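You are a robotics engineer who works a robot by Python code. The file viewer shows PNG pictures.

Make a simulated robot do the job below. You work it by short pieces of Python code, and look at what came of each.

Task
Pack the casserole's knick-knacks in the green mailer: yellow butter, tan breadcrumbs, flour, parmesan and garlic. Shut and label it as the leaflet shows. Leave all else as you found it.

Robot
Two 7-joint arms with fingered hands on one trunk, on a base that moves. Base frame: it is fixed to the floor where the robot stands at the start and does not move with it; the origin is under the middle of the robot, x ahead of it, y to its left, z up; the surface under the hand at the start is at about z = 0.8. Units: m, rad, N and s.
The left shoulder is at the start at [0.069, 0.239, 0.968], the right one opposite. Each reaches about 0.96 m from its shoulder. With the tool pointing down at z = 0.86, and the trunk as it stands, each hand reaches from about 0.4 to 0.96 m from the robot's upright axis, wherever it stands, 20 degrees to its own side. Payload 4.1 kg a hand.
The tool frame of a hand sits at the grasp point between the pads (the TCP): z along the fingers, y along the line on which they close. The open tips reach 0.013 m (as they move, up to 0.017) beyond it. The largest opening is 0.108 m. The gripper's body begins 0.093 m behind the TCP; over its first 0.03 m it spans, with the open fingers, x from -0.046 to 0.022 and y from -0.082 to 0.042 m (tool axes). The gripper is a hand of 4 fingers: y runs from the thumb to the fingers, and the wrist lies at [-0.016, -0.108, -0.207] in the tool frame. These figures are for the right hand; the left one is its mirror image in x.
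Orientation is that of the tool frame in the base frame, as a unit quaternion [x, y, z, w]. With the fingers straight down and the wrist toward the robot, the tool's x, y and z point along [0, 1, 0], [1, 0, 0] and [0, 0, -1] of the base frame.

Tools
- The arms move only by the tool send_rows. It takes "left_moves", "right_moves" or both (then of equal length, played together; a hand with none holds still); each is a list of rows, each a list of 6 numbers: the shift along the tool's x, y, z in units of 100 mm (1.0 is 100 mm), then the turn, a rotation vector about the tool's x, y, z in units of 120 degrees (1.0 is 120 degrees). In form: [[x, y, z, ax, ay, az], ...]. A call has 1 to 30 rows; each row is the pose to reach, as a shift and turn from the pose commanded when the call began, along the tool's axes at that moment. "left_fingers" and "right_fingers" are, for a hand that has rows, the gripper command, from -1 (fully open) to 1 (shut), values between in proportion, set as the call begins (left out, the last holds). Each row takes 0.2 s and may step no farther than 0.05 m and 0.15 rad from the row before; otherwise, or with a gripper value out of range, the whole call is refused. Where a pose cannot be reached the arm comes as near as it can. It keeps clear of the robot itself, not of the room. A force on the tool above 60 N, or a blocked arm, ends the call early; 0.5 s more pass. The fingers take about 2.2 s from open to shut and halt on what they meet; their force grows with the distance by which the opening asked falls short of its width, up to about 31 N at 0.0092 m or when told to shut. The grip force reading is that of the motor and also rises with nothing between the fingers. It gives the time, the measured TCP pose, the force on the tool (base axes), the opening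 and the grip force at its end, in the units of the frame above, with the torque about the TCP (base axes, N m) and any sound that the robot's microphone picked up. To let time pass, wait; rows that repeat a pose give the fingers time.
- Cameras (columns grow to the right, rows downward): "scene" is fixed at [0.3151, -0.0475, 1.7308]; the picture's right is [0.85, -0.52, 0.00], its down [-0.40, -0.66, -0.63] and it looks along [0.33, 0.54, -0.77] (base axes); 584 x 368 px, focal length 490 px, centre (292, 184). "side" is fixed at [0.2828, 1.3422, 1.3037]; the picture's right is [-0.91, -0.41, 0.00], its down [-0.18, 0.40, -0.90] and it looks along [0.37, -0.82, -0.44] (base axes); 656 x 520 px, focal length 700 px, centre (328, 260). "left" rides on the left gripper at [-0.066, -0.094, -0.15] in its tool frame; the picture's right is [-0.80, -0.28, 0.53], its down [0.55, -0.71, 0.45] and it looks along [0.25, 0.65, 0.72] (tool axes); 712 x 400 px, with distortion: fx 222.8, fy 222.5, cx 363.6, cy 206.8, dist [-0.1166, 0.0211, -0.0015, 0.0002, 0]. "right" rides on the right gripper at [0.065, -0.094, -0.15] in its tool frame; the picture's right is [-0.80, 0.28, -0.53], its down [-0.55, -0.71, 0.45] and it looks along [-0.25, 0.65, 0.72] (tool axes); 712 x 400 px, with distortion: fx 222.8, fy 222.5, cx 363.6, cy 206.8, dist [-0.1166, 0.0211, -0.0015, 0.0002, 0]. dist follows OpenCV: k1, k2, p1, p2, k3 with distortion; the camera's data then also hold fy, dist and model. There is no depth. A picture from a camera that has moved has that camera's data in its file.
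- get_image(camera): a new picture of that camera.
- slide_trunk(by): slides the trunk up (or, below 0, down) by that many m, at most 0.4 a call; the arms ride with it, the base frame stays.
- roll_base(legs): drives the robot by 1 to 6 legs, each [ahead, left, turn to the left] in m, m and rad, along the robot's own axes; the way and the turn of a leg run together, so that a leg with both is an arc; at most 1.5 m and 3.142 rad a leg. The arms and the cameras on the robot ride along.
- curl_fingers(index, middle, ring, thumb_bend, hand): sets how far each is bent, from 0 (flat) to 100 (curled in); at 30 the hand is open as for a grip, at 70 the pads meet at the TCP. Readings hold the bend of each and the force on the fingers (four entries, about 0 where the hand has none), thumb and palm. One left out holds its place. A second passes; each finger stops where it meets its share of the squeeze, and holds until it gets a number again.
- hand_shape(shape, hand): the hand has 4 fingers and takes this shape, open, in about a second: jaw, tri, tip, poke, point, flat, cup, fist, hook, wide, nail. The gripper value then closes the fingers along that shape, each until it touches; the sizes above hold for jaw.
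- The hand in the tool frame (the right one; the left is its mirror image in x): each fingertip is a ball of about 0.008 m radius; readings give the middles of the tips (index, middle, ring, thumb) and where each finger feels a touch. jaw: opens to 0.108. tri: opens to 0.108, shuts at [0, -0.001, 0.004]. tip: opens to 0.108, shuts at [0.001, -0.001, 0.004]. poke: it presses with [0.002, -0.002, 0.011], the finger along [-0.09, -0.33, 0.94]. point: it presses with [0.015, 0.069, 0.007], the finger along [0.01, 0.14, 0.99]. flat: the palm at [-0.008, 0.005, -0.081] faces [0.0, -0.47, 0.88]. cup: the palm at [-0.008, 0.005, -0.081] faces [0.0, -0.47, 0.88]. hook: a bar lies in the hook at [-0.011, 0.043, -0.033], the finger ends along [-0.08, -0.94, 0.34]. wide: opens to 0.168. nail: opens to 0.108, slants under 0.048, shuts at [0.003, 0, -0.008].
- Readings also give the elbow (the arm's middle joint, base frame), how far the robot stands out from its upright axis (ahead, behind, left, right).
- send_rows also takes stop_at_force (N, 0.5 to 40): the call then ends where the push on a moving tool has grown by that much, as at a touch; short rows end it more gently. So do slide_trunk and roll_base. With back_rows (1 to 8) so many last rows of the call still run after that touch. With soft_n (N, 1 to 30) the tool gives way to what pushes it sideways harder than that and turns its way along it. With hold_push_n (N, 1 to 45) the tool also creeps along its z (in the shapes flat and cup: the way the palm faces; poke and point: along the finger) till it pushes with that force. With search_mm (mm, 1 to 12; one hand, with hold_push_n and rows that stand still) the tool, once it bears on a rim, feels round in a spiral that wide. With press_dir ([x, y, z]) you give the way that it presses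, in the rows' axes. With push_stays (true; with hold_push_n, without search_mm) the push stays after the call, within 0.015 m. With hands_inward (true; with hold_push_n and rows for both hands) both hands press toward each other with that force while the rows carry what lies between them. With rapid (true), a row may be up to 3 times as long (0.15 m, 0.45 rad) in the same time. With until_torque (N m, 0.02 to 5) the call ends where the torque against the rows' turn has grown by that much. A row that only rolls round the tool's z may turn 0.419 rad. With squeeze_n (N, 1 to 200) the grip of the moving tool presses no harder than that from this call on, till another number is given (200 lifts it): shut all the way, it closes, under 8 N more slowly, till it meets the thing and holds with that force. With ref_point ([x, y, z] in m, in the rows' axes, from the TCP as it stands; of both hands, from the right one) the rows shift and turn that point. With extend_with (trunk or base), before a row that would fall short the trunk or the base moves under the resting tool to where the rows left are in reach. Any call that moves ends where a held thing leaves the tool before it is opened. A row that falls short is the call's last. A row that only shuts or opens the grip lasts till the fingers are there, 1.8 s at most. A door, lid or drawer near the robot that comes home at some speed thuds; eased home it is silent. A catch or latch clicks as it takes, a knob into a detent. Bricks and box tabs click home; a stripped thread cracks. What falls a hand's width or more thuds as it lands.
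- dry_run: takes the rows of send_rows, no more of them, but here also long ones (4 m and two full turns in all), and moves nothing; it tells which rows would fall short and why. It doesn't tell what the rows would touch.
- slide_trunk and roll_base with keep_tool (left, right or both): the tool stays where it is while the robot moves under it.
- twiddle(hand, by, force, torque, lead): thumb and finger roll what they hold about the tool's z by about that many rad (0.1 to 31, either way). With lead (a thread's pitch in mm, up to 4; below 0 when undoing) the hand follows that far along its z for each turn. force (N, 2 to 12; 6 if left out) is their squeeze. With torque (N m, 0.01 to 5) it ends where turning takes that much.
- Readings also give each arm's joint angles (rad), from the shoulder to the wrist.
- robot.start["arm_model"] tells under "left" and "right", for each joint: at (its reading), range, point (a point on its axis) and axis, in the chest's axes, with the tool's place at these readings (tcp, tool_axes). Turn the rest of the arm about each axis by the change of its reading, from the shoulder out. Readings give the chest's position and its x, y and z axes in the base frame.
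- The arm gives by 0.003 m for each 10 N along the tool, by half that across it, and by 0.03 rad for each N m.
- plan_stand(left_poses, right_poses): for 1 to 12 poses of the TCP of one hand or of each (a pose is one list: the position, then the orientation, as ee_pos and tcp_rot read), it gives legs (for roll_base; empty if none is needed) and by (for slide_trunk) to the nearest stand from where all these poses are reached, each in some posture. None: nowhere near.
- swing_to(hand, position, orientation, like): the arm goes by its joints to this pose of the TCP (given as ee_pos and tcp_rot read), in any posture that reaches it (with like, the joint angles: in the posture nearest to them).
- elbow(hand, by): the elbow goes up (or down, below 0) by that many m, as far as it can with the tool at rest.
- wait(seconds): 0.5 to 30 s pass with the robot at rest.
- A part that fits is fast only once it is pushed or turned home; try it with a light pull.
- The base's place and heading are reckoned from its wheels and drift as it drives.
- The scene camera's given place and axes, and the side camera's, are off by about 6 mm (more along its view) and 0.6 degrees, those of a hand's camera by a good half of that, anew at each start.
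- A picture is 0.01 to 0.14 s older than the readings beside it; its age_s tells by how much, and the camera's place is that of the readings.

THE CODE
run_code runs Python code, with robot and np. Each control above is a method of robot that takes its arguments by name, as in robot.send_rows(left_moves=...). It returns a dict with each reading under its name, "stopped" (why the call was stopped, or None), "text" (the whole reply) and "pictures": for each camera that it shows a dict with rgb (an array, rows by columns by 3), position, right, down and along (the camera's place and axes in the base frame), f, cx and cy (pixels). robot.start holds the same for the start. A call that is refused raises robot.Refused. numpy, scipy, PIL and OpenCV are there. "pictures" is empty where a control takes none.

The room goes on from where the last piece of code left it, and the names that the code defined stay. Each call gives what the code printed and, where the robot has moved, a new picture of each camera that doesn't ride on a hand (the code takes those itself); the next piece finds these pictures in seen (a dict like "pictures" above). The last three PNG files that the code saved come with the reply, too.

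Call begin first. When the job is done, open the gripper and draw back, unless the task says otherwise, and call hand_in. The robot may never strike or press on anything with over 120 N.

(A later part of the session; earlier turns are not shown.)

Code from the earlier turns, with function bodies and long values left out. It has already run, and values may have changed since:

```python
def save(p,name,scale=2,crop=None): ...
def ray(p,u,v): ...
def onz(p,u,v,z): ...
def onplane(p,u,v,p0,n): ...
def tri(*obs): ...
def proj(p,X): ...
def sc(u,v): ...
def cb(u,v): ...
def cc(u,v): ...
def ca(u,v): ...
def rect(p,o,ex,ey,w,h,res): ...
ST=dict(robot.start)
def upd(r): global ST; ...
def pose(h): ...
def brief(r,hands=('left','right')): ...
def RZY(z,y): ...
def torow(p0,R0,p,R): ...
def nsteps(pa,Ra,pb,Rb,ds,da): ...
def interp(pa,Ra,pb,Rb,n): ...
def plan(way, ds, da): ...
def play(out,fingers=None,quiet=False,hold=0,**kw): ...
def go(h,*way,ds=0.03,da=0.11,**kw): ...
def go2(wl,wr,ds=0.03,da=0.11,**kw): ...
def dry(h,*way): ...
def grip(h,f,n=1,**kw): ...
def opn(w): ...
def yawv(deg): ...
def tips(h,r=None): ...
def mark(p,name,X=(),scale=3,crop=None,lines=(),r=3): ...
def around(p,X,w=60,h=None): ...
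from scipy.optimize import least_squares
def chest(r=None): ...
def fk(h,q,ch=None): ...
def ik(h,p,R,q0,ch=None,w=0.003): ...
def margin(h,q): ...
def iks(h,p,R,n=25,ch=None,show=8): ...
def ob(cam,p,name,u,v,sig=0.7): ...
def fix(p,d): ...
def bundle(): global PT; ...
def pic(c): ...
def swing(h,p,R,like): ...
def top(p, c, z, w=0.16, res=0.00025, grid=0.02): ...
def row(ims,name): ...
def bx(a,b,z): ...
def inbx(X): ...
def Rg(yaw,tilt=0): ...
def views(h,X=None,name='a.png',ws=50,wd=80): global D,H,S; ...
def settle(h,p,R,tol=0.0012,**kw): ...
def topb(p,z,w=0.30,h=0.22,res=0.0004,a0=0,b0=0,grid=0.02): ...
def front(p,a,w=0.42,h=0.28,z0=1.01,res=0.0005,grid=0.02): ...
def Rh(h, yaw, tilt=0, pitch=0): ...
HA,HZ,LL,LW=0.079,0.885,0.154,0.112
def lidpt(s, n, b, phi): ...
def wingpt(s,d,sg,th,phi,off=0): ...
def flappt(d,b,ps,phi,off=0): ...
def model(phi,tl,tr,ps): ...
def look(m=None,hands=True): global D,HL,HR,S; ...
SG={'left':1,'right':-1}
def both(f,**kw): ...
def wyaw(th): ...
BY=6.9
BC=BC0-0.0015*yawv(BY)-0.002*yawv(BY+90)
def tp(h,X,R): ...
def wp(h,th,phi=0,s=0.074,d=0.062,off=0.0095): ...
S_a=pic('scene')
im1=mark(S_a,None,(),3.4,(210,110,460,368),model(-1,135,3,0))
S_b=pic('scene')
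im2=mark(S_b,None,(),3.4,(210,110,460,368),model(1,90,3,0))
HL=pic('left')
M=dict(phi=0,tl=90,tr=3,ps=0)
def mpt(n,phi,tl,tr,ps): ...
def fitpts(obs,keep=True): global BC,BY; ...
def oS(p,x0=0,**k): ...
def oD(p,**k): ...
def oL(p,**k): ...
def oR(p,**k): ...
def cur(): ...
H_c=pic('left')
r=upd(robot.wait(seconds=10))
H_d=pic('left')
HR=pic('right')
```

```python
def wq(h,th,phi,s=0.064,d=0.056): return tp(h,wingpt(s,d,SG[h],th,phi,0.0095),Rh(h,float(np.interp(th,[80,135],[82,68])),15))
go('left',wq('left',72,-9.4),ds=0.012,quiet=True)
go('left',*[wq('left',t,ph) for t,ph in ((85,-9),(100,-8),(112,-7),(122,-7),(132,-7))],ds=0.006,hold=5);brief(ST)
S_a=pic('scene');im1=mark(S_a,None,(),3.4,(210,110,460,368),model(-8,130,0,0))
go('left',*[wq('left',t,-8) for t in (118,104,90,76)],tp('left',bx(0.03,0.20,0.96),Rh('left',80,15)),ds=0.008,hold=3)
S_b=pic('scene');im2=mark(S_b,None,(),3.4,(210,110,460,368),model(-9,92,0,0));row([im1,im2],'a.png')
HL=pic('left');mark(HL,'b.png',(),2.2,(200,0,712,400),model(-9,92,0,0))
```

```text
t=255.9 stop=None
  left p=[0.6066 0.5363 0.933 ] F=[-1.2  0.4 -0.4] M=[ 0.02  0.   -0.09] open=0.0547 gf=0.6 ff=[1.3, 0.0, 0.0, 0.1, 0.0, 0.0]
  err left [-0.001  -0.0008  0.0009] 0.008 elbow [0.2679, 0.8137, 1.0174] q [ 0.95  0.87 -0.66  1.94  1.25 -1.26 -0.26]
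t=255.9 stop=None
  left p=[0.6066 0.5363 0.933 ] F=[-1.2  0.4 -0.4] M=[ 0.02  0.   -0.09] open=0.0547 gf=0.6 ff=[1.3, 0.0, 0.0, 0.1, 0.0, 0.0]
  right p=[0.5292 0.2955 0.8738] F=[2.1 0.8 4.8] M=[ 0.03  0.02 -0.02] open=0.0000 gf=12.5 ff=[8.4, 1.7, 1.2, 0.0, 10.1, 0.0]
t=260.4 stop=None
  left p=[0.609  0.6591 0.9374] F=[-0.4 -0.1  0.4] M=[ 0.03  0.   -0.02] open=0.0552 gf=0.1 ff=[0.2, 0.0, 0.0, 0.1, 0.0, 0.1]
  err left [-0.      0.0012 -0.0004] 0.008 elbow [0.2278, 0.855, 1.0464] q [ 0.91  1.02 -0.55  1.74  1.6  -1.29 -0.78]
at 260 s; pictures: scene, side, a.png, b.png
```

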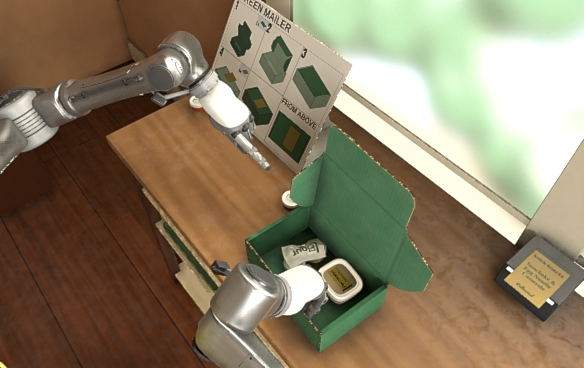

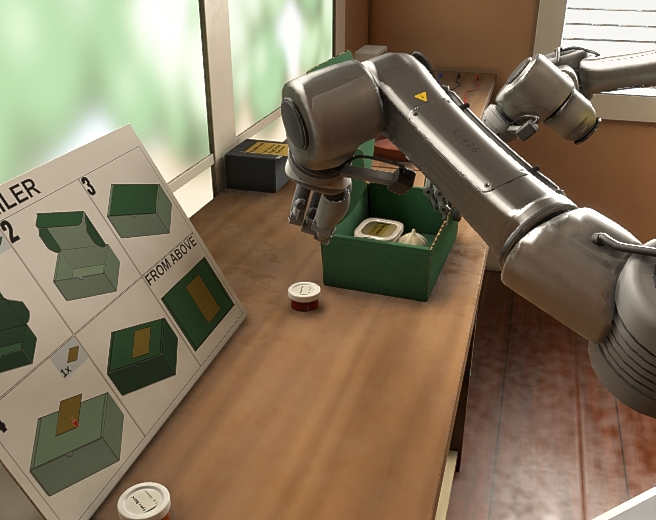

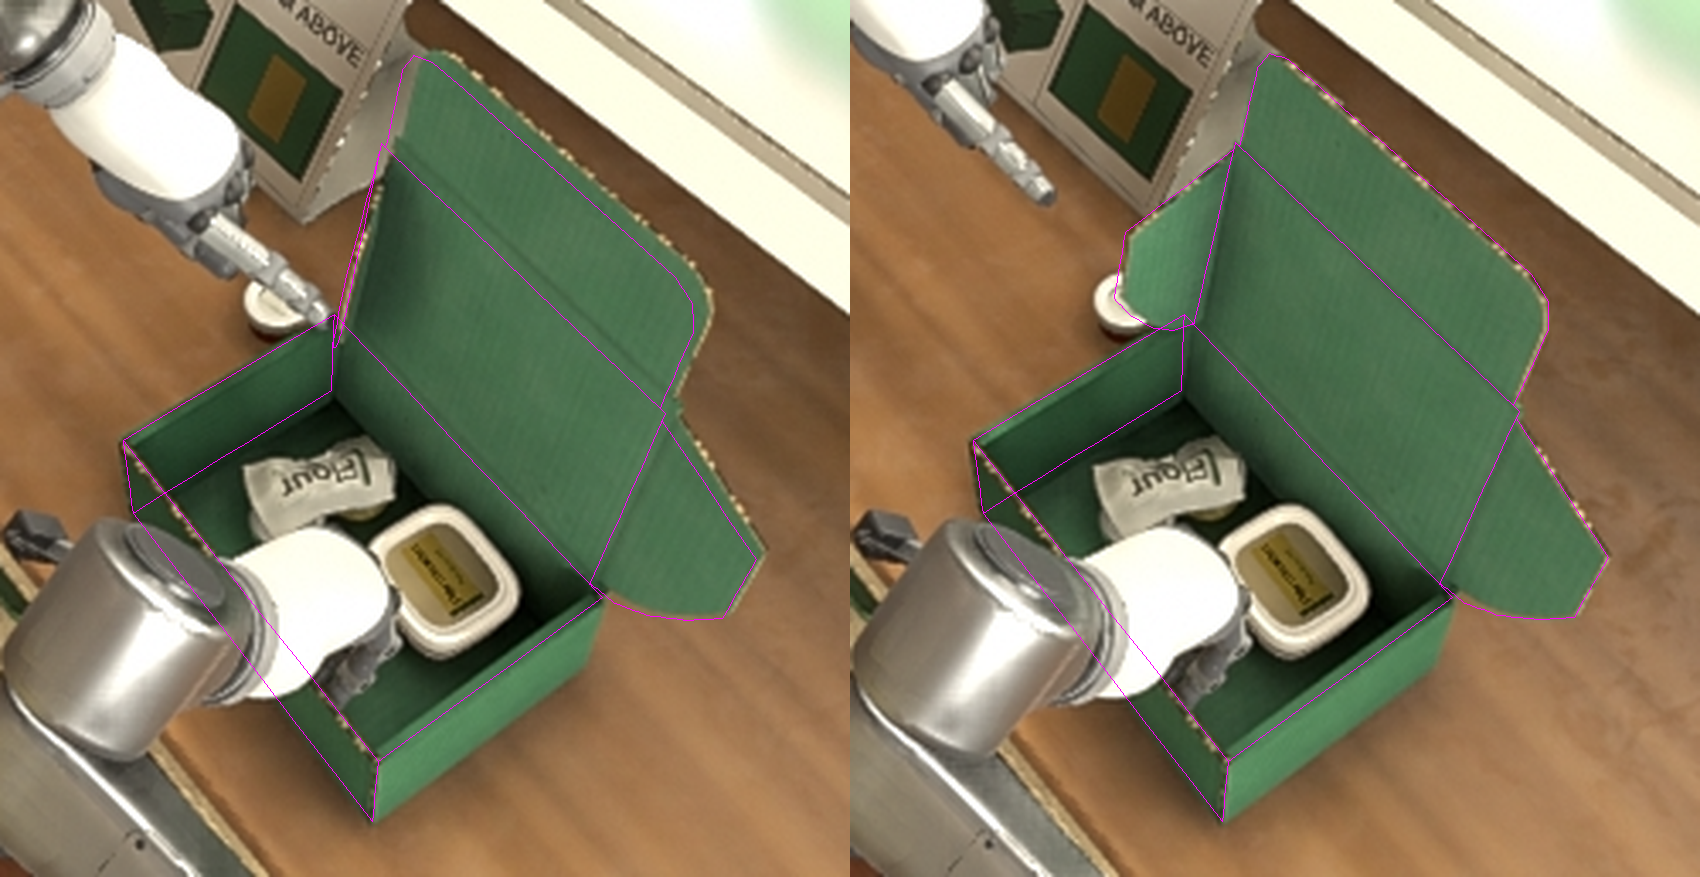

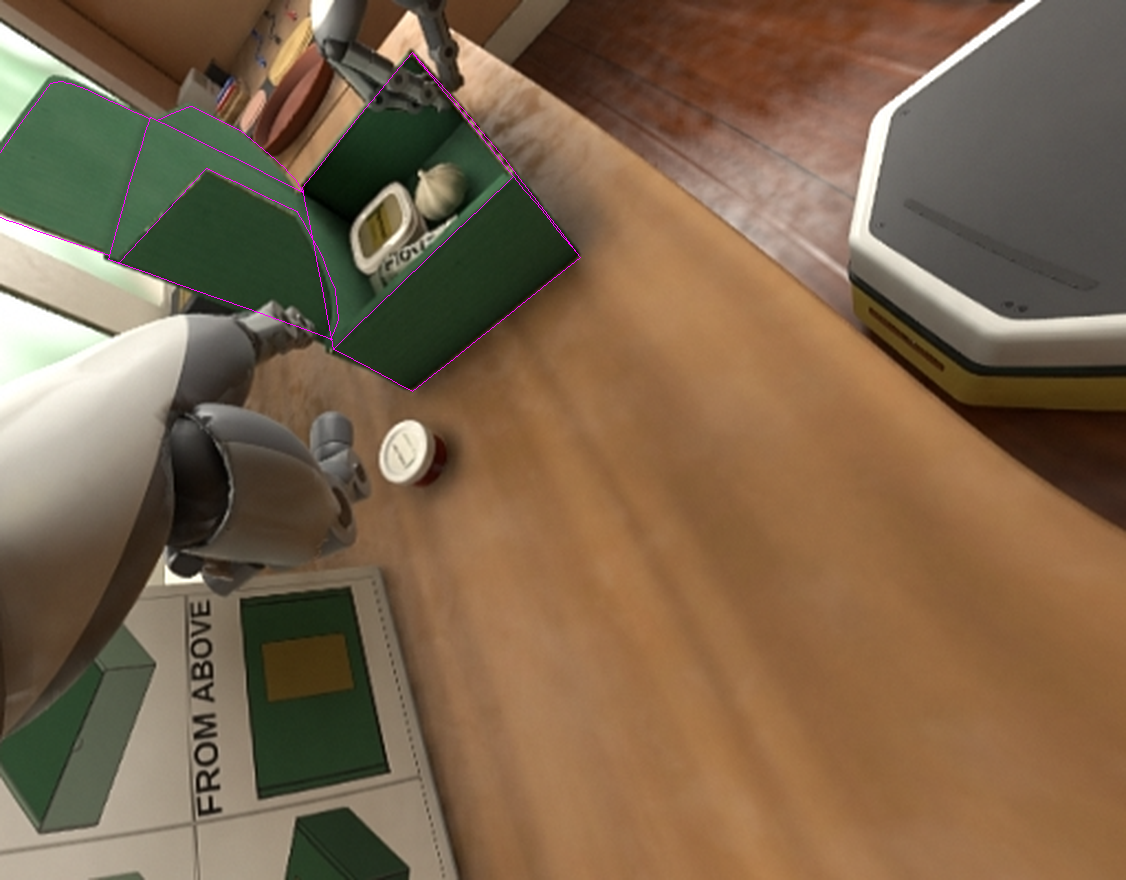

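```python
M.update(phi=-9,tl=92,tr=0)
p,Rr=pose('right')
go('right',(p+[0,0,0.002],Rr),quiet=True)
grip('right',opn(0.035),5)
go('right',(p+[0,0,0.07],Rr),ds=0.012,quiet=True)
go2([tp('left',bx(-0.02,0.24,0.99),Rh('left',65,10))],[(bx(-0.07,-0.2,0.98),Rh('right',25))],quiet=True)
go('right',(bx(-0.02,-0.33,1.0),Rh('right',60,10)),quiet=True)
upd(robot.hand_shape(shape='jaw',hand='left'));upd(robot.hand_shape(shape='point',hand='right'));upd(robot.curl_fingers(index=0,hand='right'))
Rl=Rh('left',0)
go('left',(bx(-0.078,0.2,0.98),Rh('left',20)),(bx(-0.078,0.05,0.95),Rl),(bx(-0.078,0.05,0.91),Rl),fingers=opn(0.035))
go('right',tp('right',bx(0.115,-0.225,0.965),Rh('right',86,15)),ds=0.025)
look(cur())
```

```text
t=263.4 stop=None
  right p=[0.5287 0.295  0.8734] F=[ 0.6 -0.2  0.2] M=[0.01 0.   0.03] open=0.0359 gf=0.1 ff=[0.0, 0.0, 0.1, 0.0, 0.0, 0.0]
t=277.3 stop=None
  left p=[0.5201 0.3944 0.9109] F=[-0.2 -0.3  0.5] M=[-0.02  0.03 -0.01] open=0.0350 gf=0.0 ff=[0.0, 0.0, 0.0, 0.0, 0.0, 0.0]
  err left [-0.0011 -0.0001  0.0009] 0.003 elbow [0.3417, 0.7306, 1.0438] q [ 1.19  0.66 -1.16  2.24  0.72 -1.76  1.6 ]
t=279.2 stop=None
  right p=[0.7569 0.0343 0.9423] F=[ 0.5 -0.3  0.1] M=[-0.03  0.02 -0.02] open=0.0497 gf=0.1 ff=[0.0, 0.0, 0.0, 0.1, 0.0, 0.1]
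  err right [-0.      0.0013 -0.0005] 0.006 elbow [0.3834, -0.154, 1.1059] q [ 1.11  1.06 -0.75  1.27  1.84 -1.29 -1.18]
at 279 s; pictures: scene, side, a.png, b.png, c.png
```

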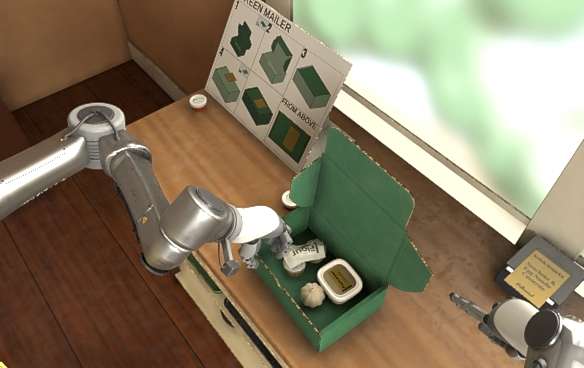

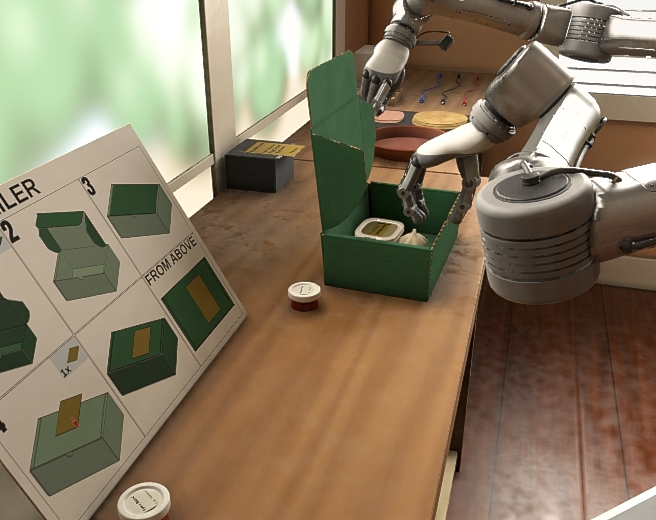

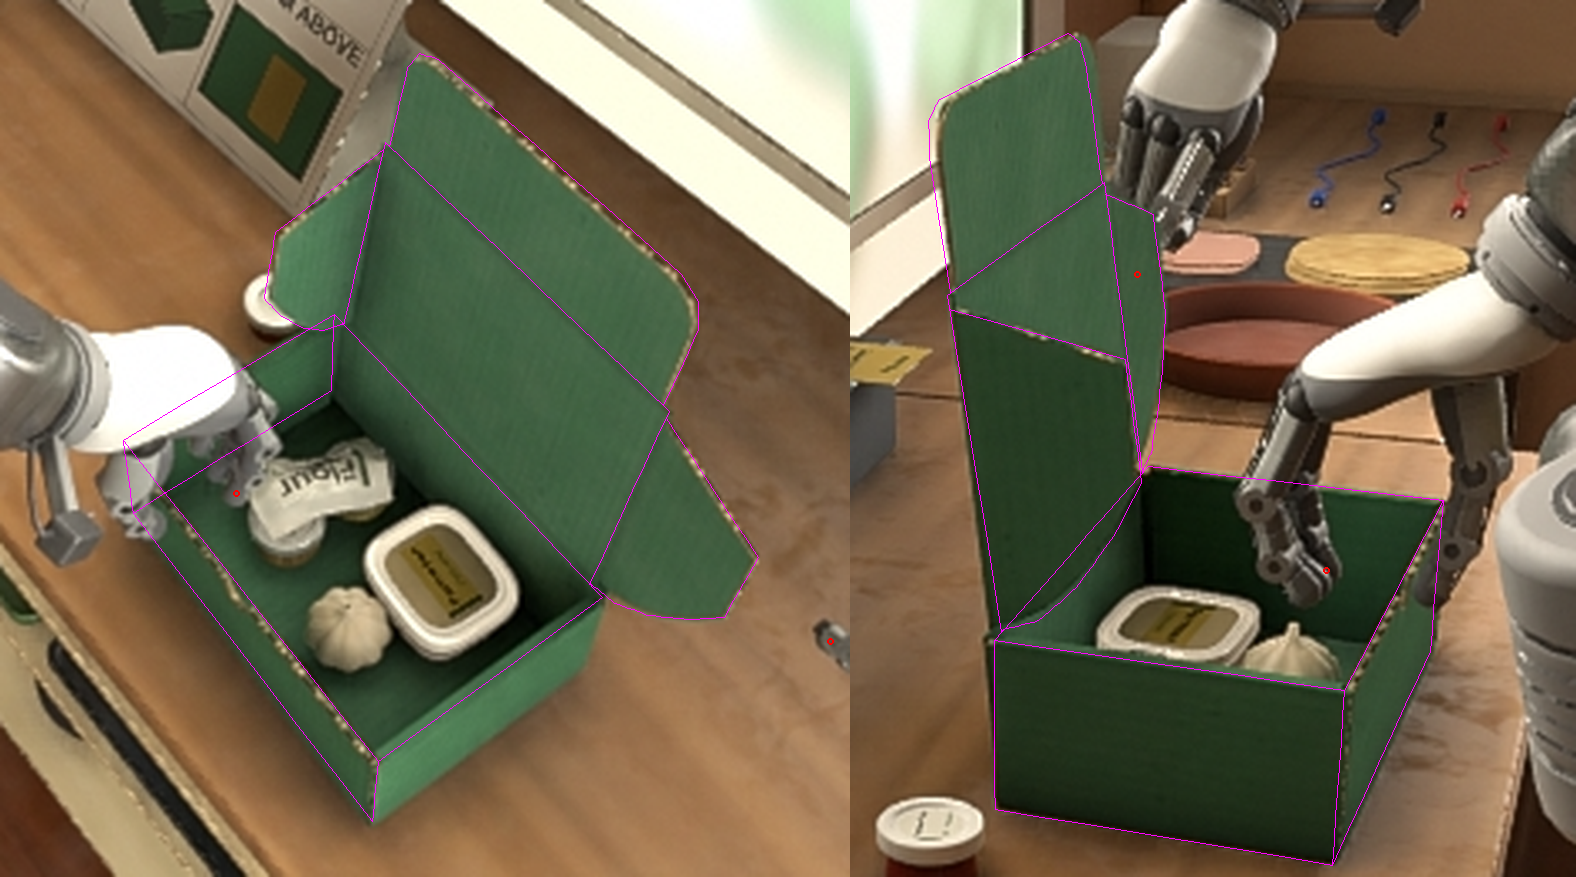

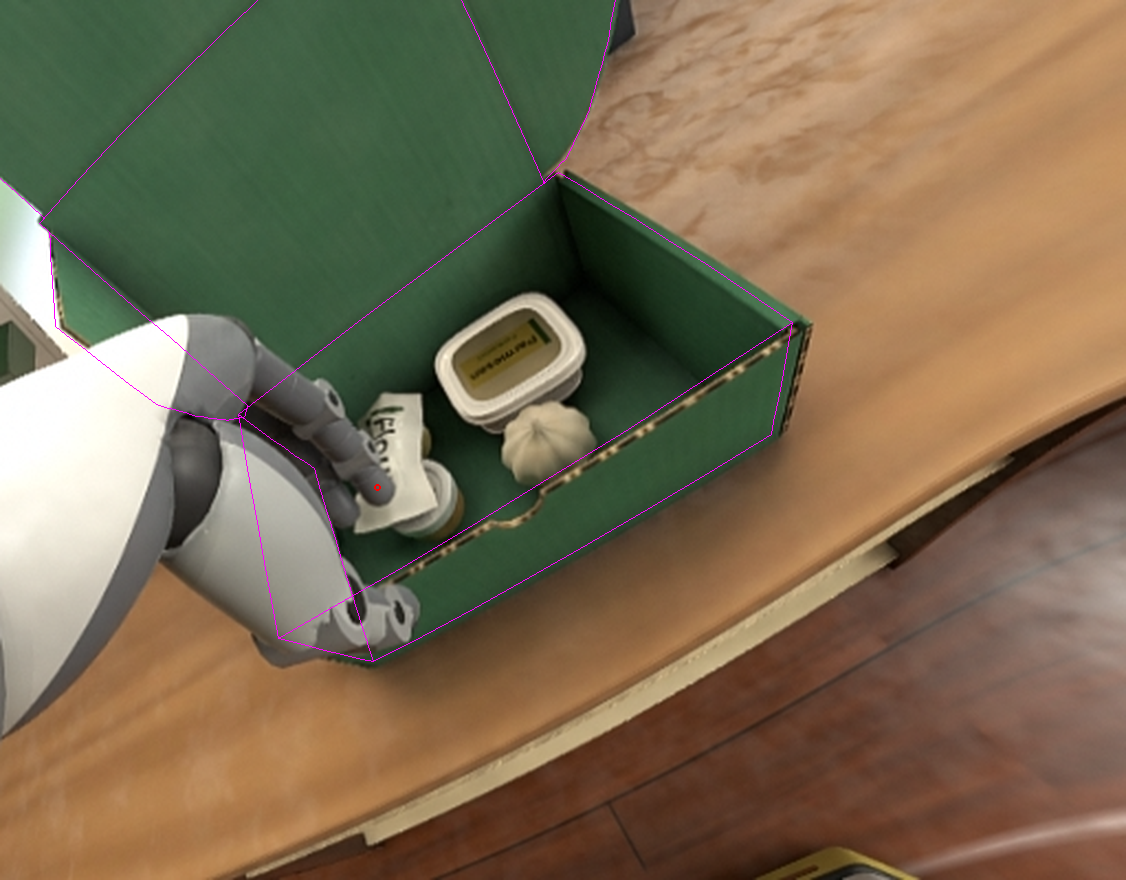

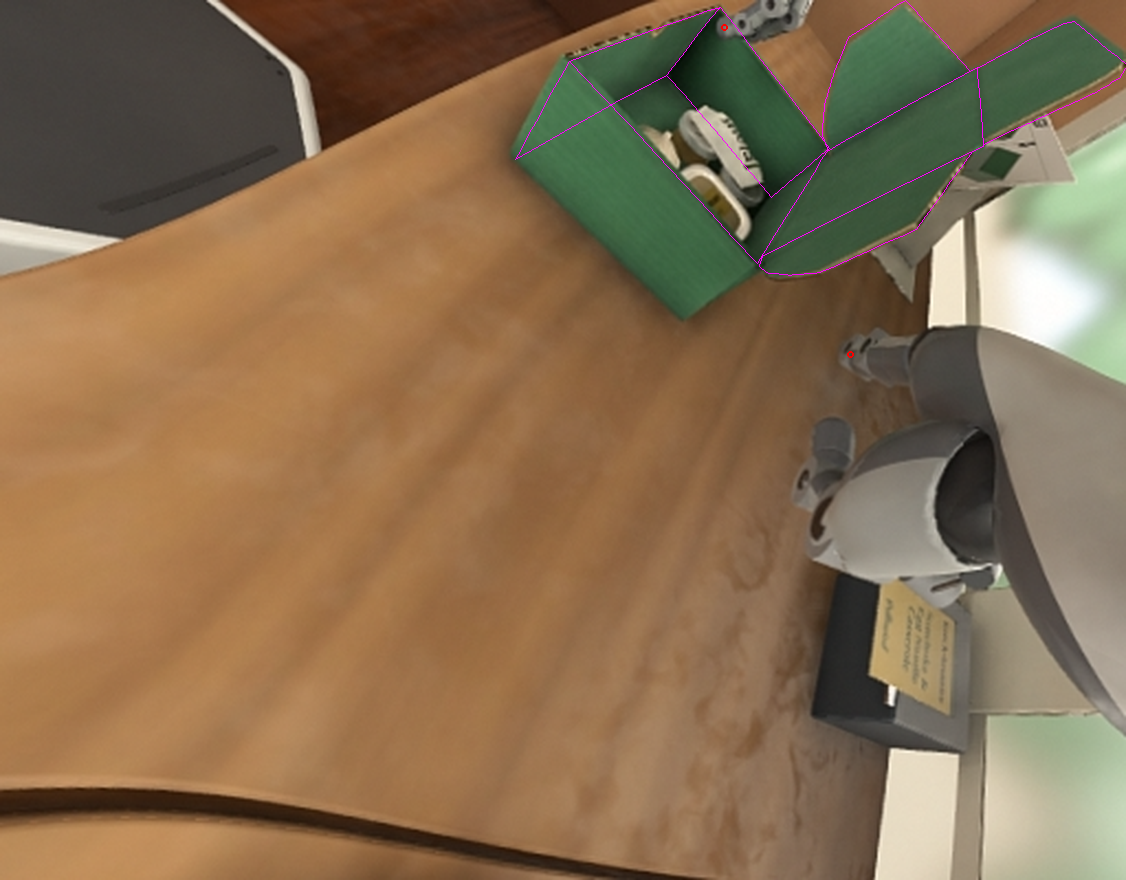

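```python
upd(robot.curl_fingers(index=0,hand='right'));print(ST['right_fingertips'][0])
go('left',(bx(-0.077,0.04,0.905),Rl),quiet=True)
go('left',(bx(-0.077,0.04,0.876),Rl),ds=0.008,stop_at_force=3);settle('left',bx(-0.077,0.04,0.876),Rl)
r=grip('left',1,7,squeeze_n=14)
r=upd(robot.send_rows(left_moves=[[0]*6]*6,hold_push_n=8,push_stays=True));brief(r)
go('right',tp('right',bx(0.113,-0.172,0.96),Rh('right',86,15)),ds=0.012,quiet=True)
go('right',*[wp('right',t,ph) for t,ph in ((0,-9),(15,-6),(30,-3),(45,0))],ds=0.005,hold=3);brief(ST)
look((0,92,42,0),False)
```

```text
[0.0129, 0.1008, -0.023]
t=284.2 stop=None
  left p=[0.5244 0.3855 0.8762] F=[ 0.3  0.1 -0.5] M=[ 0.03 -0.02  0.05] open=0.0350 gf=0.1 ff=[0.0, 0.0, 0.0, 0.0, 0.0, 0.2]
  err left [0.0013 0.0009 0.0002] 0.007 elbow [0.3399, 0.7191, 1.0223] q [ 1.13  0.62 -1.23  2.19  0.62 -1.72  1.61]
t=288.0 stop=None
  left p=[0.5233 0.3847 0.8755] F=[-0.6  0.2 -0.2] M=[ 0.   -0.03 -0.03] open=0.0000 gf=14.2 ff=[8.9, 1.1, 3.0, 0.0, 13.5, 0.0]
t=289.7 stop=None
  left p=[0.5225 0.3845 0.8752] F=[-2.1  2.5  8.8] M=[-0.05  0.06 -0.05] open=0.0000 gf=14.7 ff=[9.5, 1.3, 3.4, 0.1, 16.0, 0.1]
  right p=[0.7559 0.0342 0.9452] F=[0.3 0.3 0.1] M=[-0.01  0.01 -0.02] open=0.0495 gf=0.0 ff=[0.1, 0.0, 0.1, 0.0, 0.1, 0.0]
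t=295.7 stop=None
  right p=[0.6796 0.0898 0.9384] F=[ 1.  -0.2  0.5] M=[ 0.05  0.03 -0.07] open=0.0467 gf=0.8 ff=[1.6, 0.1, 0.0, 0.0, 0.2, 0.1]
  err right [0.0007 0.0006 0.0016] 0.013 elbow [0.3468, -0.1932, 1.1042] q [ 0.99  1.17 -0.75  1.71  1.78 -1.14 -0.88]
t=295.7 stop=None
  left p=[0.5228 0.3845 0.8747] F=[-1.1  1.2  8.2] M=[-0.02  0.03 -0.04] open=0.0000 gf=13.6 ff=[9.0, 1.5, 2.9, 0.0, 14.0, 0.1]
  right p=[0.6796 0.0898 0.9384] F=[ 1.  -0.2  0.5] M=[ 0.05  0.03 -0.07] open=0.0467 gf=0.8 ff=[1.6, 0.1, 0.0, 0.0, 0.2, 0.1]
at 296 s; pictures: scene, side, a.png
```

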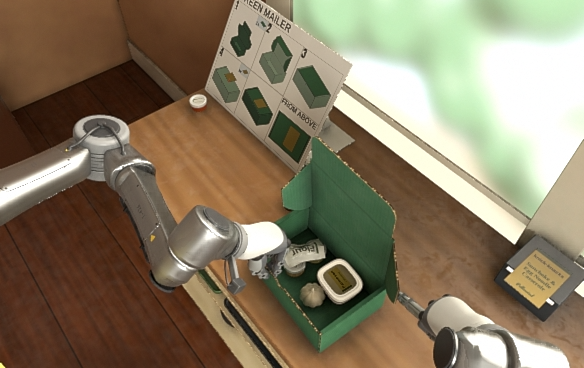

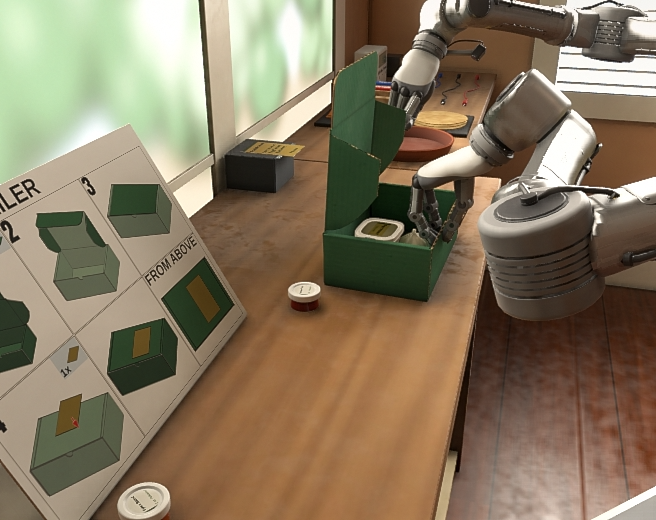

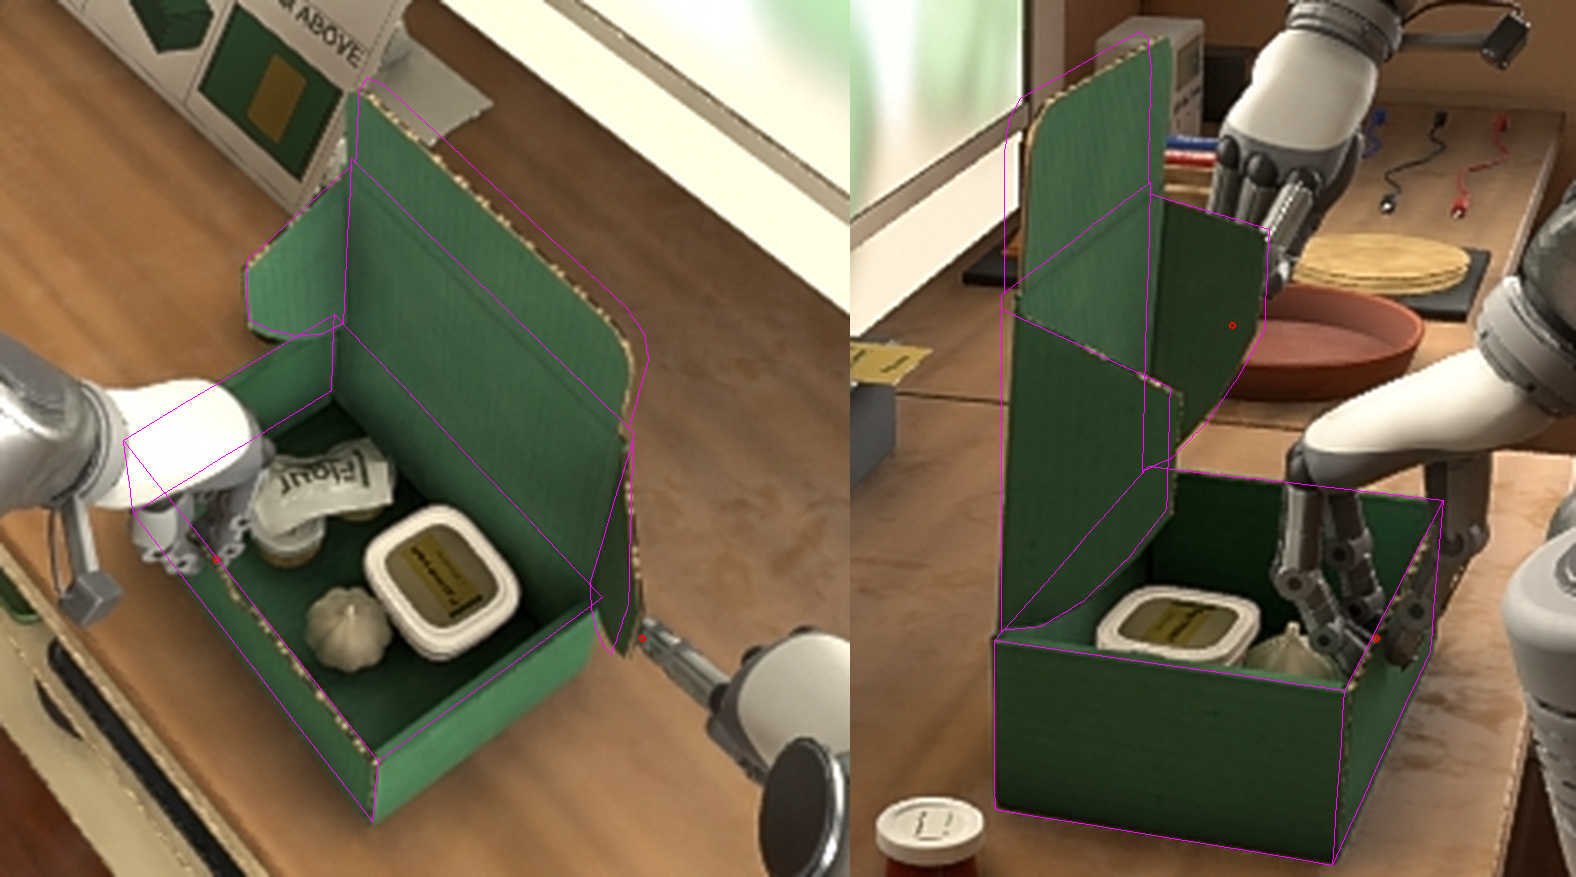

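```python
go('right',*[wp('right',t,ph,s=0.07,d=0.058) for t,ph in ((55,1),(67,1),(80,0))],*[wq('right',t,ph) for t,ph in ((92,-1),(104,-2),(114,-3),(123,-4),(132,-5))],ds=0.006,hold=5);brief(ST)
S_a=pic('scene');im1=mark(S_a,None,(),3.4,(210,110,460,368),model(-7,92,130,0))
go('right',*[wq('right',t,-6) for t in (118,104,90,76)],tp('right',bx(0.03,-0.20,0.96),Rh('right',80,15)),ds=0.008,hold=3)
S_b=pic('scene');im2=mark(S_b,None,(),3.4,(210,110,460,368),model(-7,92,92,0));row([im1,im2],'a.png')
HR=pic('right');mark(HR,'b.png',(),2.2,(0,0,512,400),model(-7,92,92,0))
HL=pic('left');mark(HL,'c.png',(),2.2,(200,0,712,400),model(-7,92,92,0))
```

```text
t=301.7 stop=None
  right p=[0.6346 0.1686 0.9289] F=[-1.3 -0.8  0. ] M=[-0.02 -0.05  0.11] open=0.0517 gf=0.4 ff=[1.7, 0.0, 0.0, 0.0, 0.1, 0.1]
  err right [-0.0011  0.0006 -0.0018] 0.012 elbow [0.3489, -0.1928, 1.0901] q [ 0.99  1.15 -0.86  2.04  1.33 -1.01 -0.17]
t=301.7 stop=None
  left p=[0.5225 0.3845 0.8747] F=[0.7 0.7 7.2] M=[0.01 0.05 0.  ] open=0.0000 gf=13.8 ff=[9.8, 1.8, 3.5, 0.0, 14.3, 0.1]
  right p=[0.6346 0.1686 0.9289] F=[-1.3 -0.8  0. ] M=[-0.02 -0.05  0.11] open=0.0517 gf=0.4 ff=[1.7, 0.0, 0.0, 0.0, 0.1, 0.1]
t=306.2 stop=None
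  right p=[0.6595 0.047  0.9394] F=[-0.6  0.4  0.2] M=[ 0.01 -0.03 -0.01] open=0.0538 gf=0.0 ff=[0.1, 0.1, 0.1, 0.1, 0.0, 0.0]
  err right [ 0.0002 -0.0024  0.0016] 0.005 elbow [0.3131, -0.2236, 1.1168] q [ 0.92  1.29 -0.73  1.79  1.78 -1.07 -0.81]
at 306 s; pictures: scene, side, a.png, b.png, c.png
```

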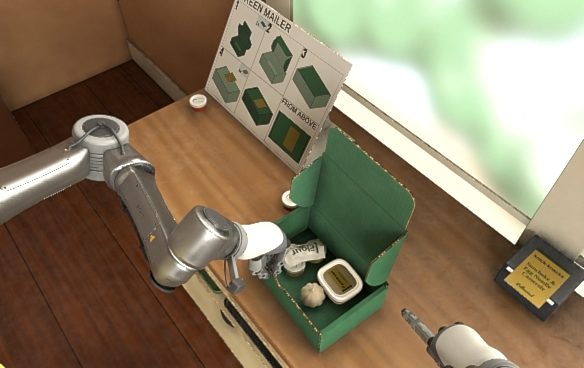

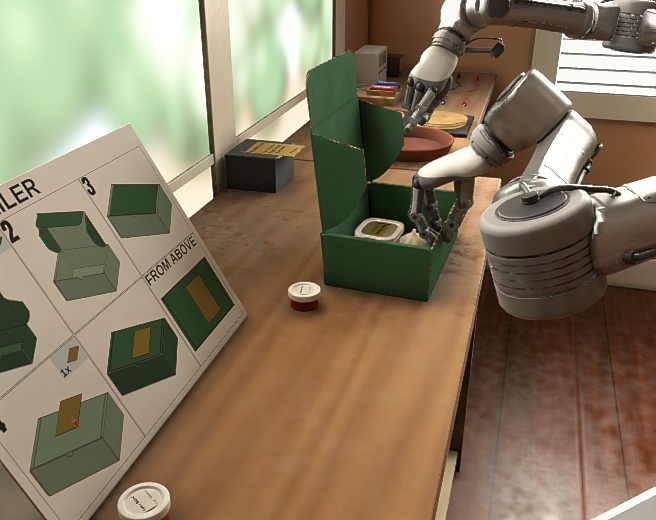

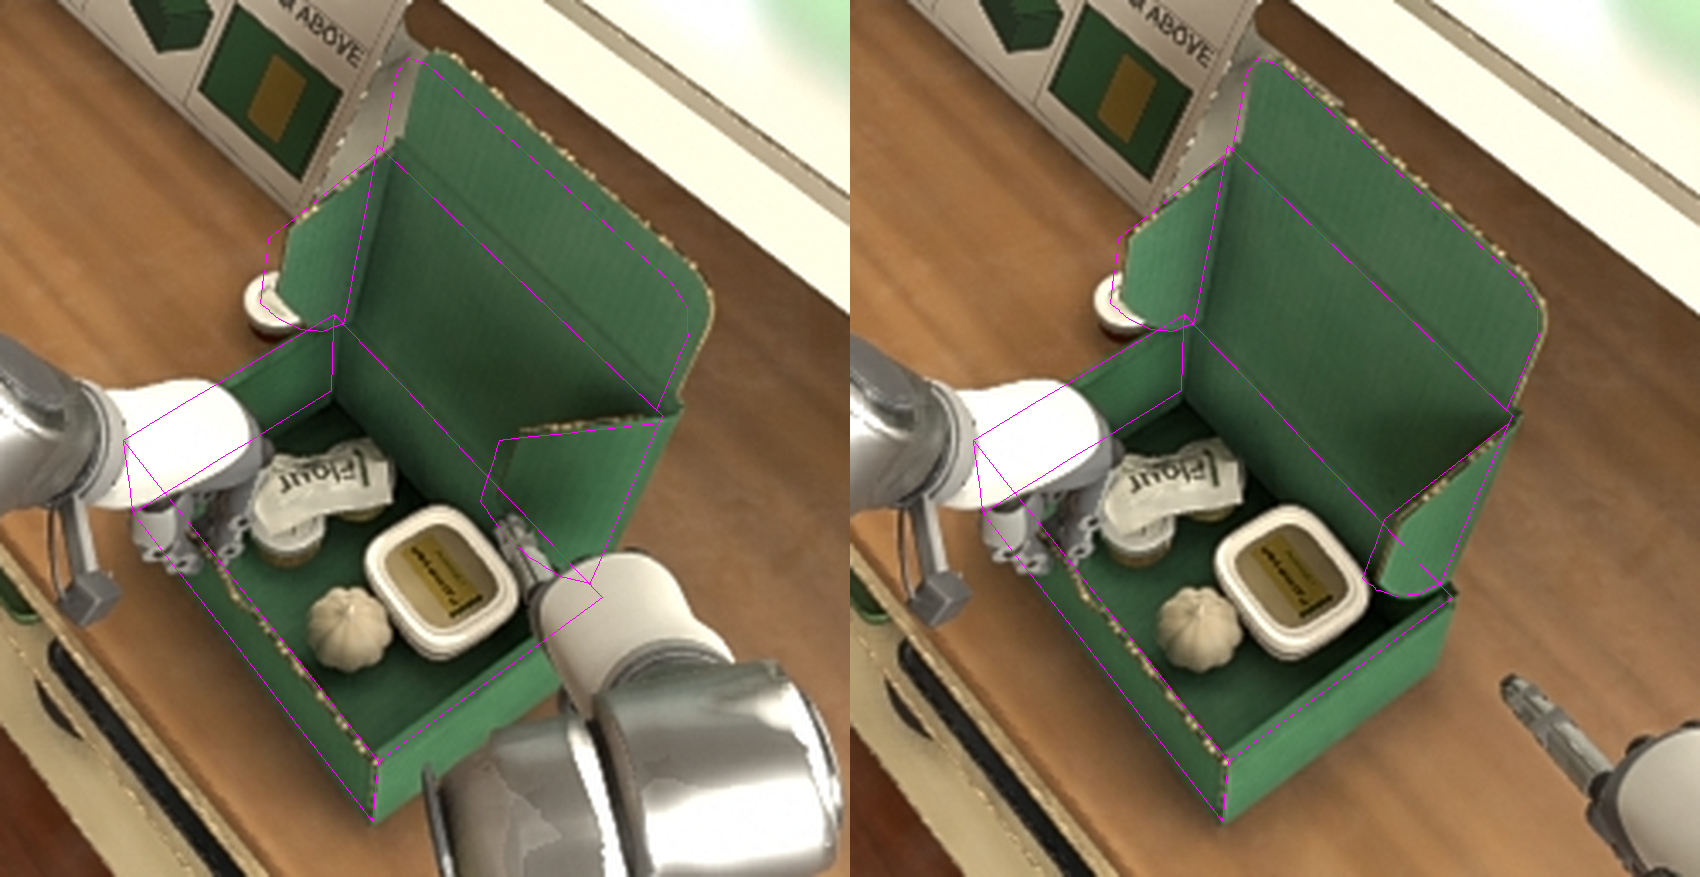

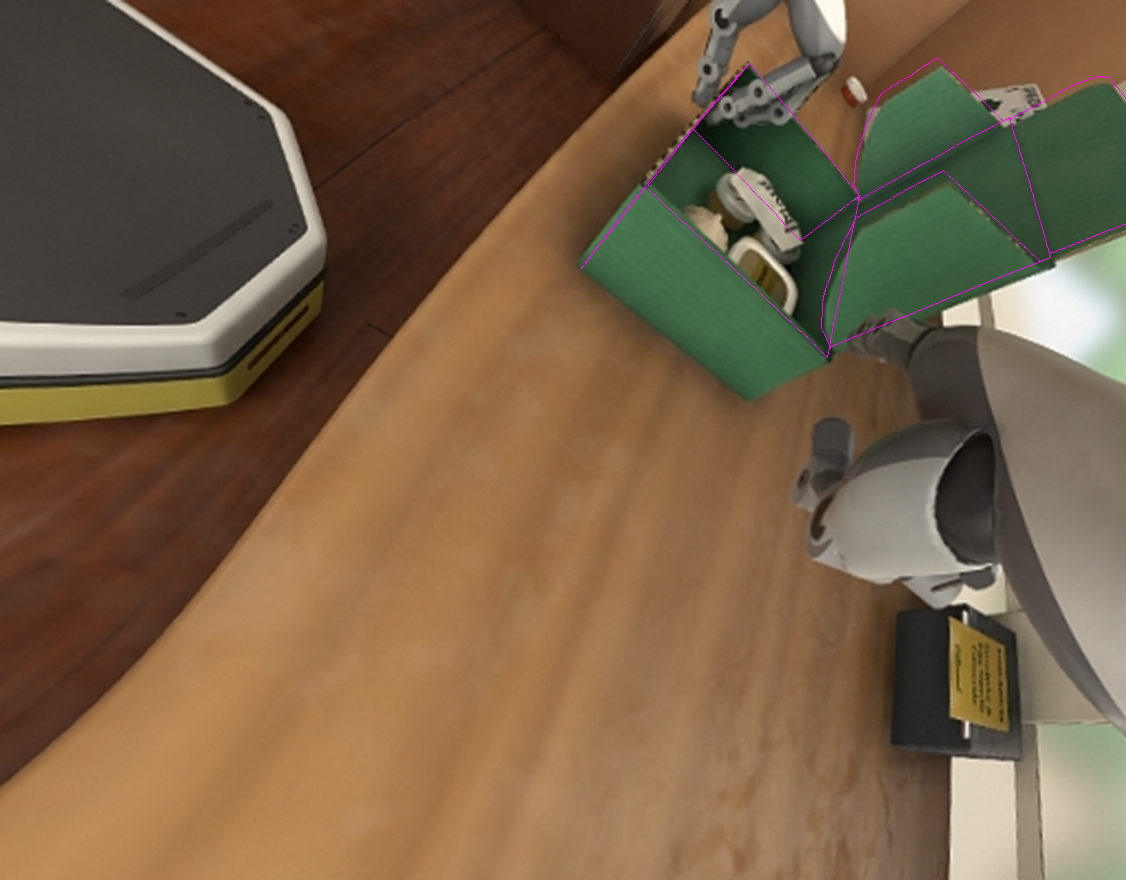

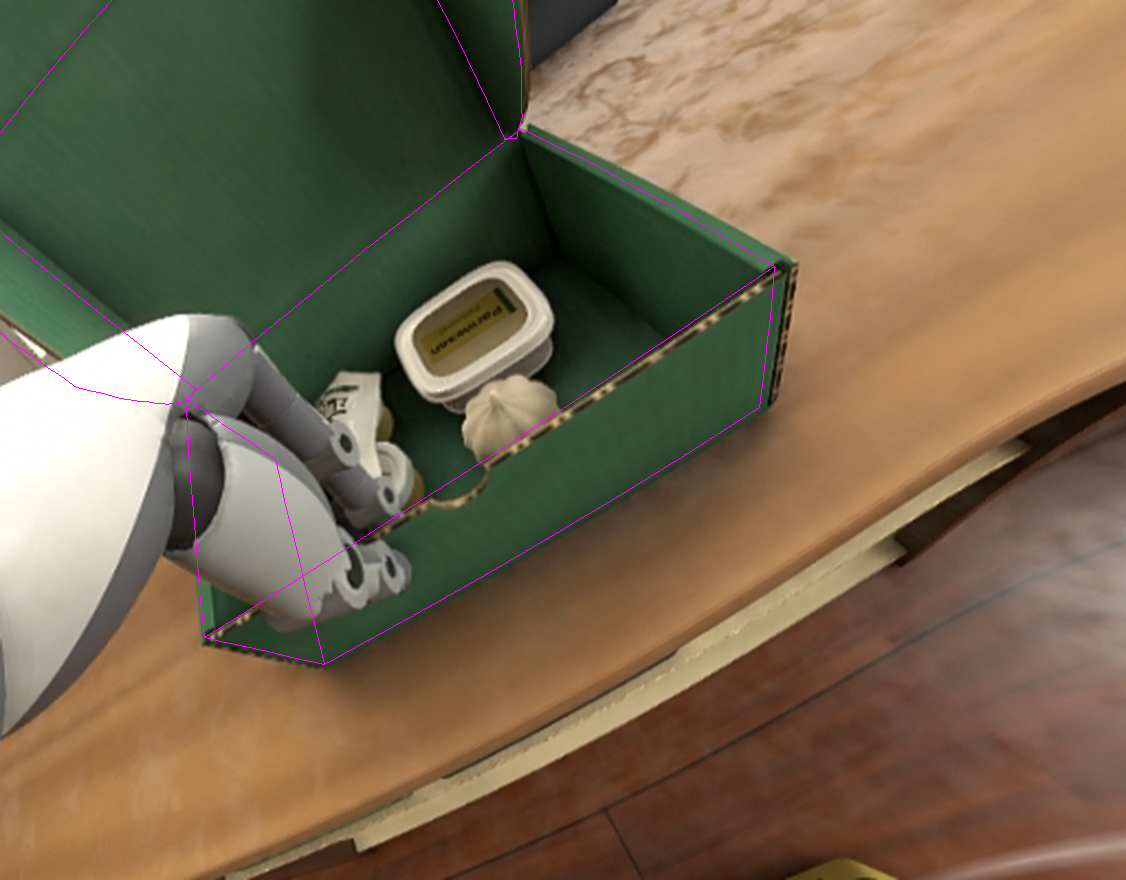

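```python
go('right',wq('right',78,-9),ds=0.012,quiet=True)
go('right',*[wq('right',t,ph) for t,ph in ((90,-9),(104,-7),(116,-6),(126,-6),(135,-6))],ds=0.006,hold=5,quiet=True)
go('right',*[wq('right',t,-7) for t in (118,104,90,76)],tp('right',bx(0.03,-0.20,0.98),Rh('right',80,15)),ds=0.008,hold=3,quiet=True)
M.update(phi=-9,tl=92,tr=92);look(cur())
```

```text
at 318 s; pictures: scene, side, a.png, b.png, c.png
```

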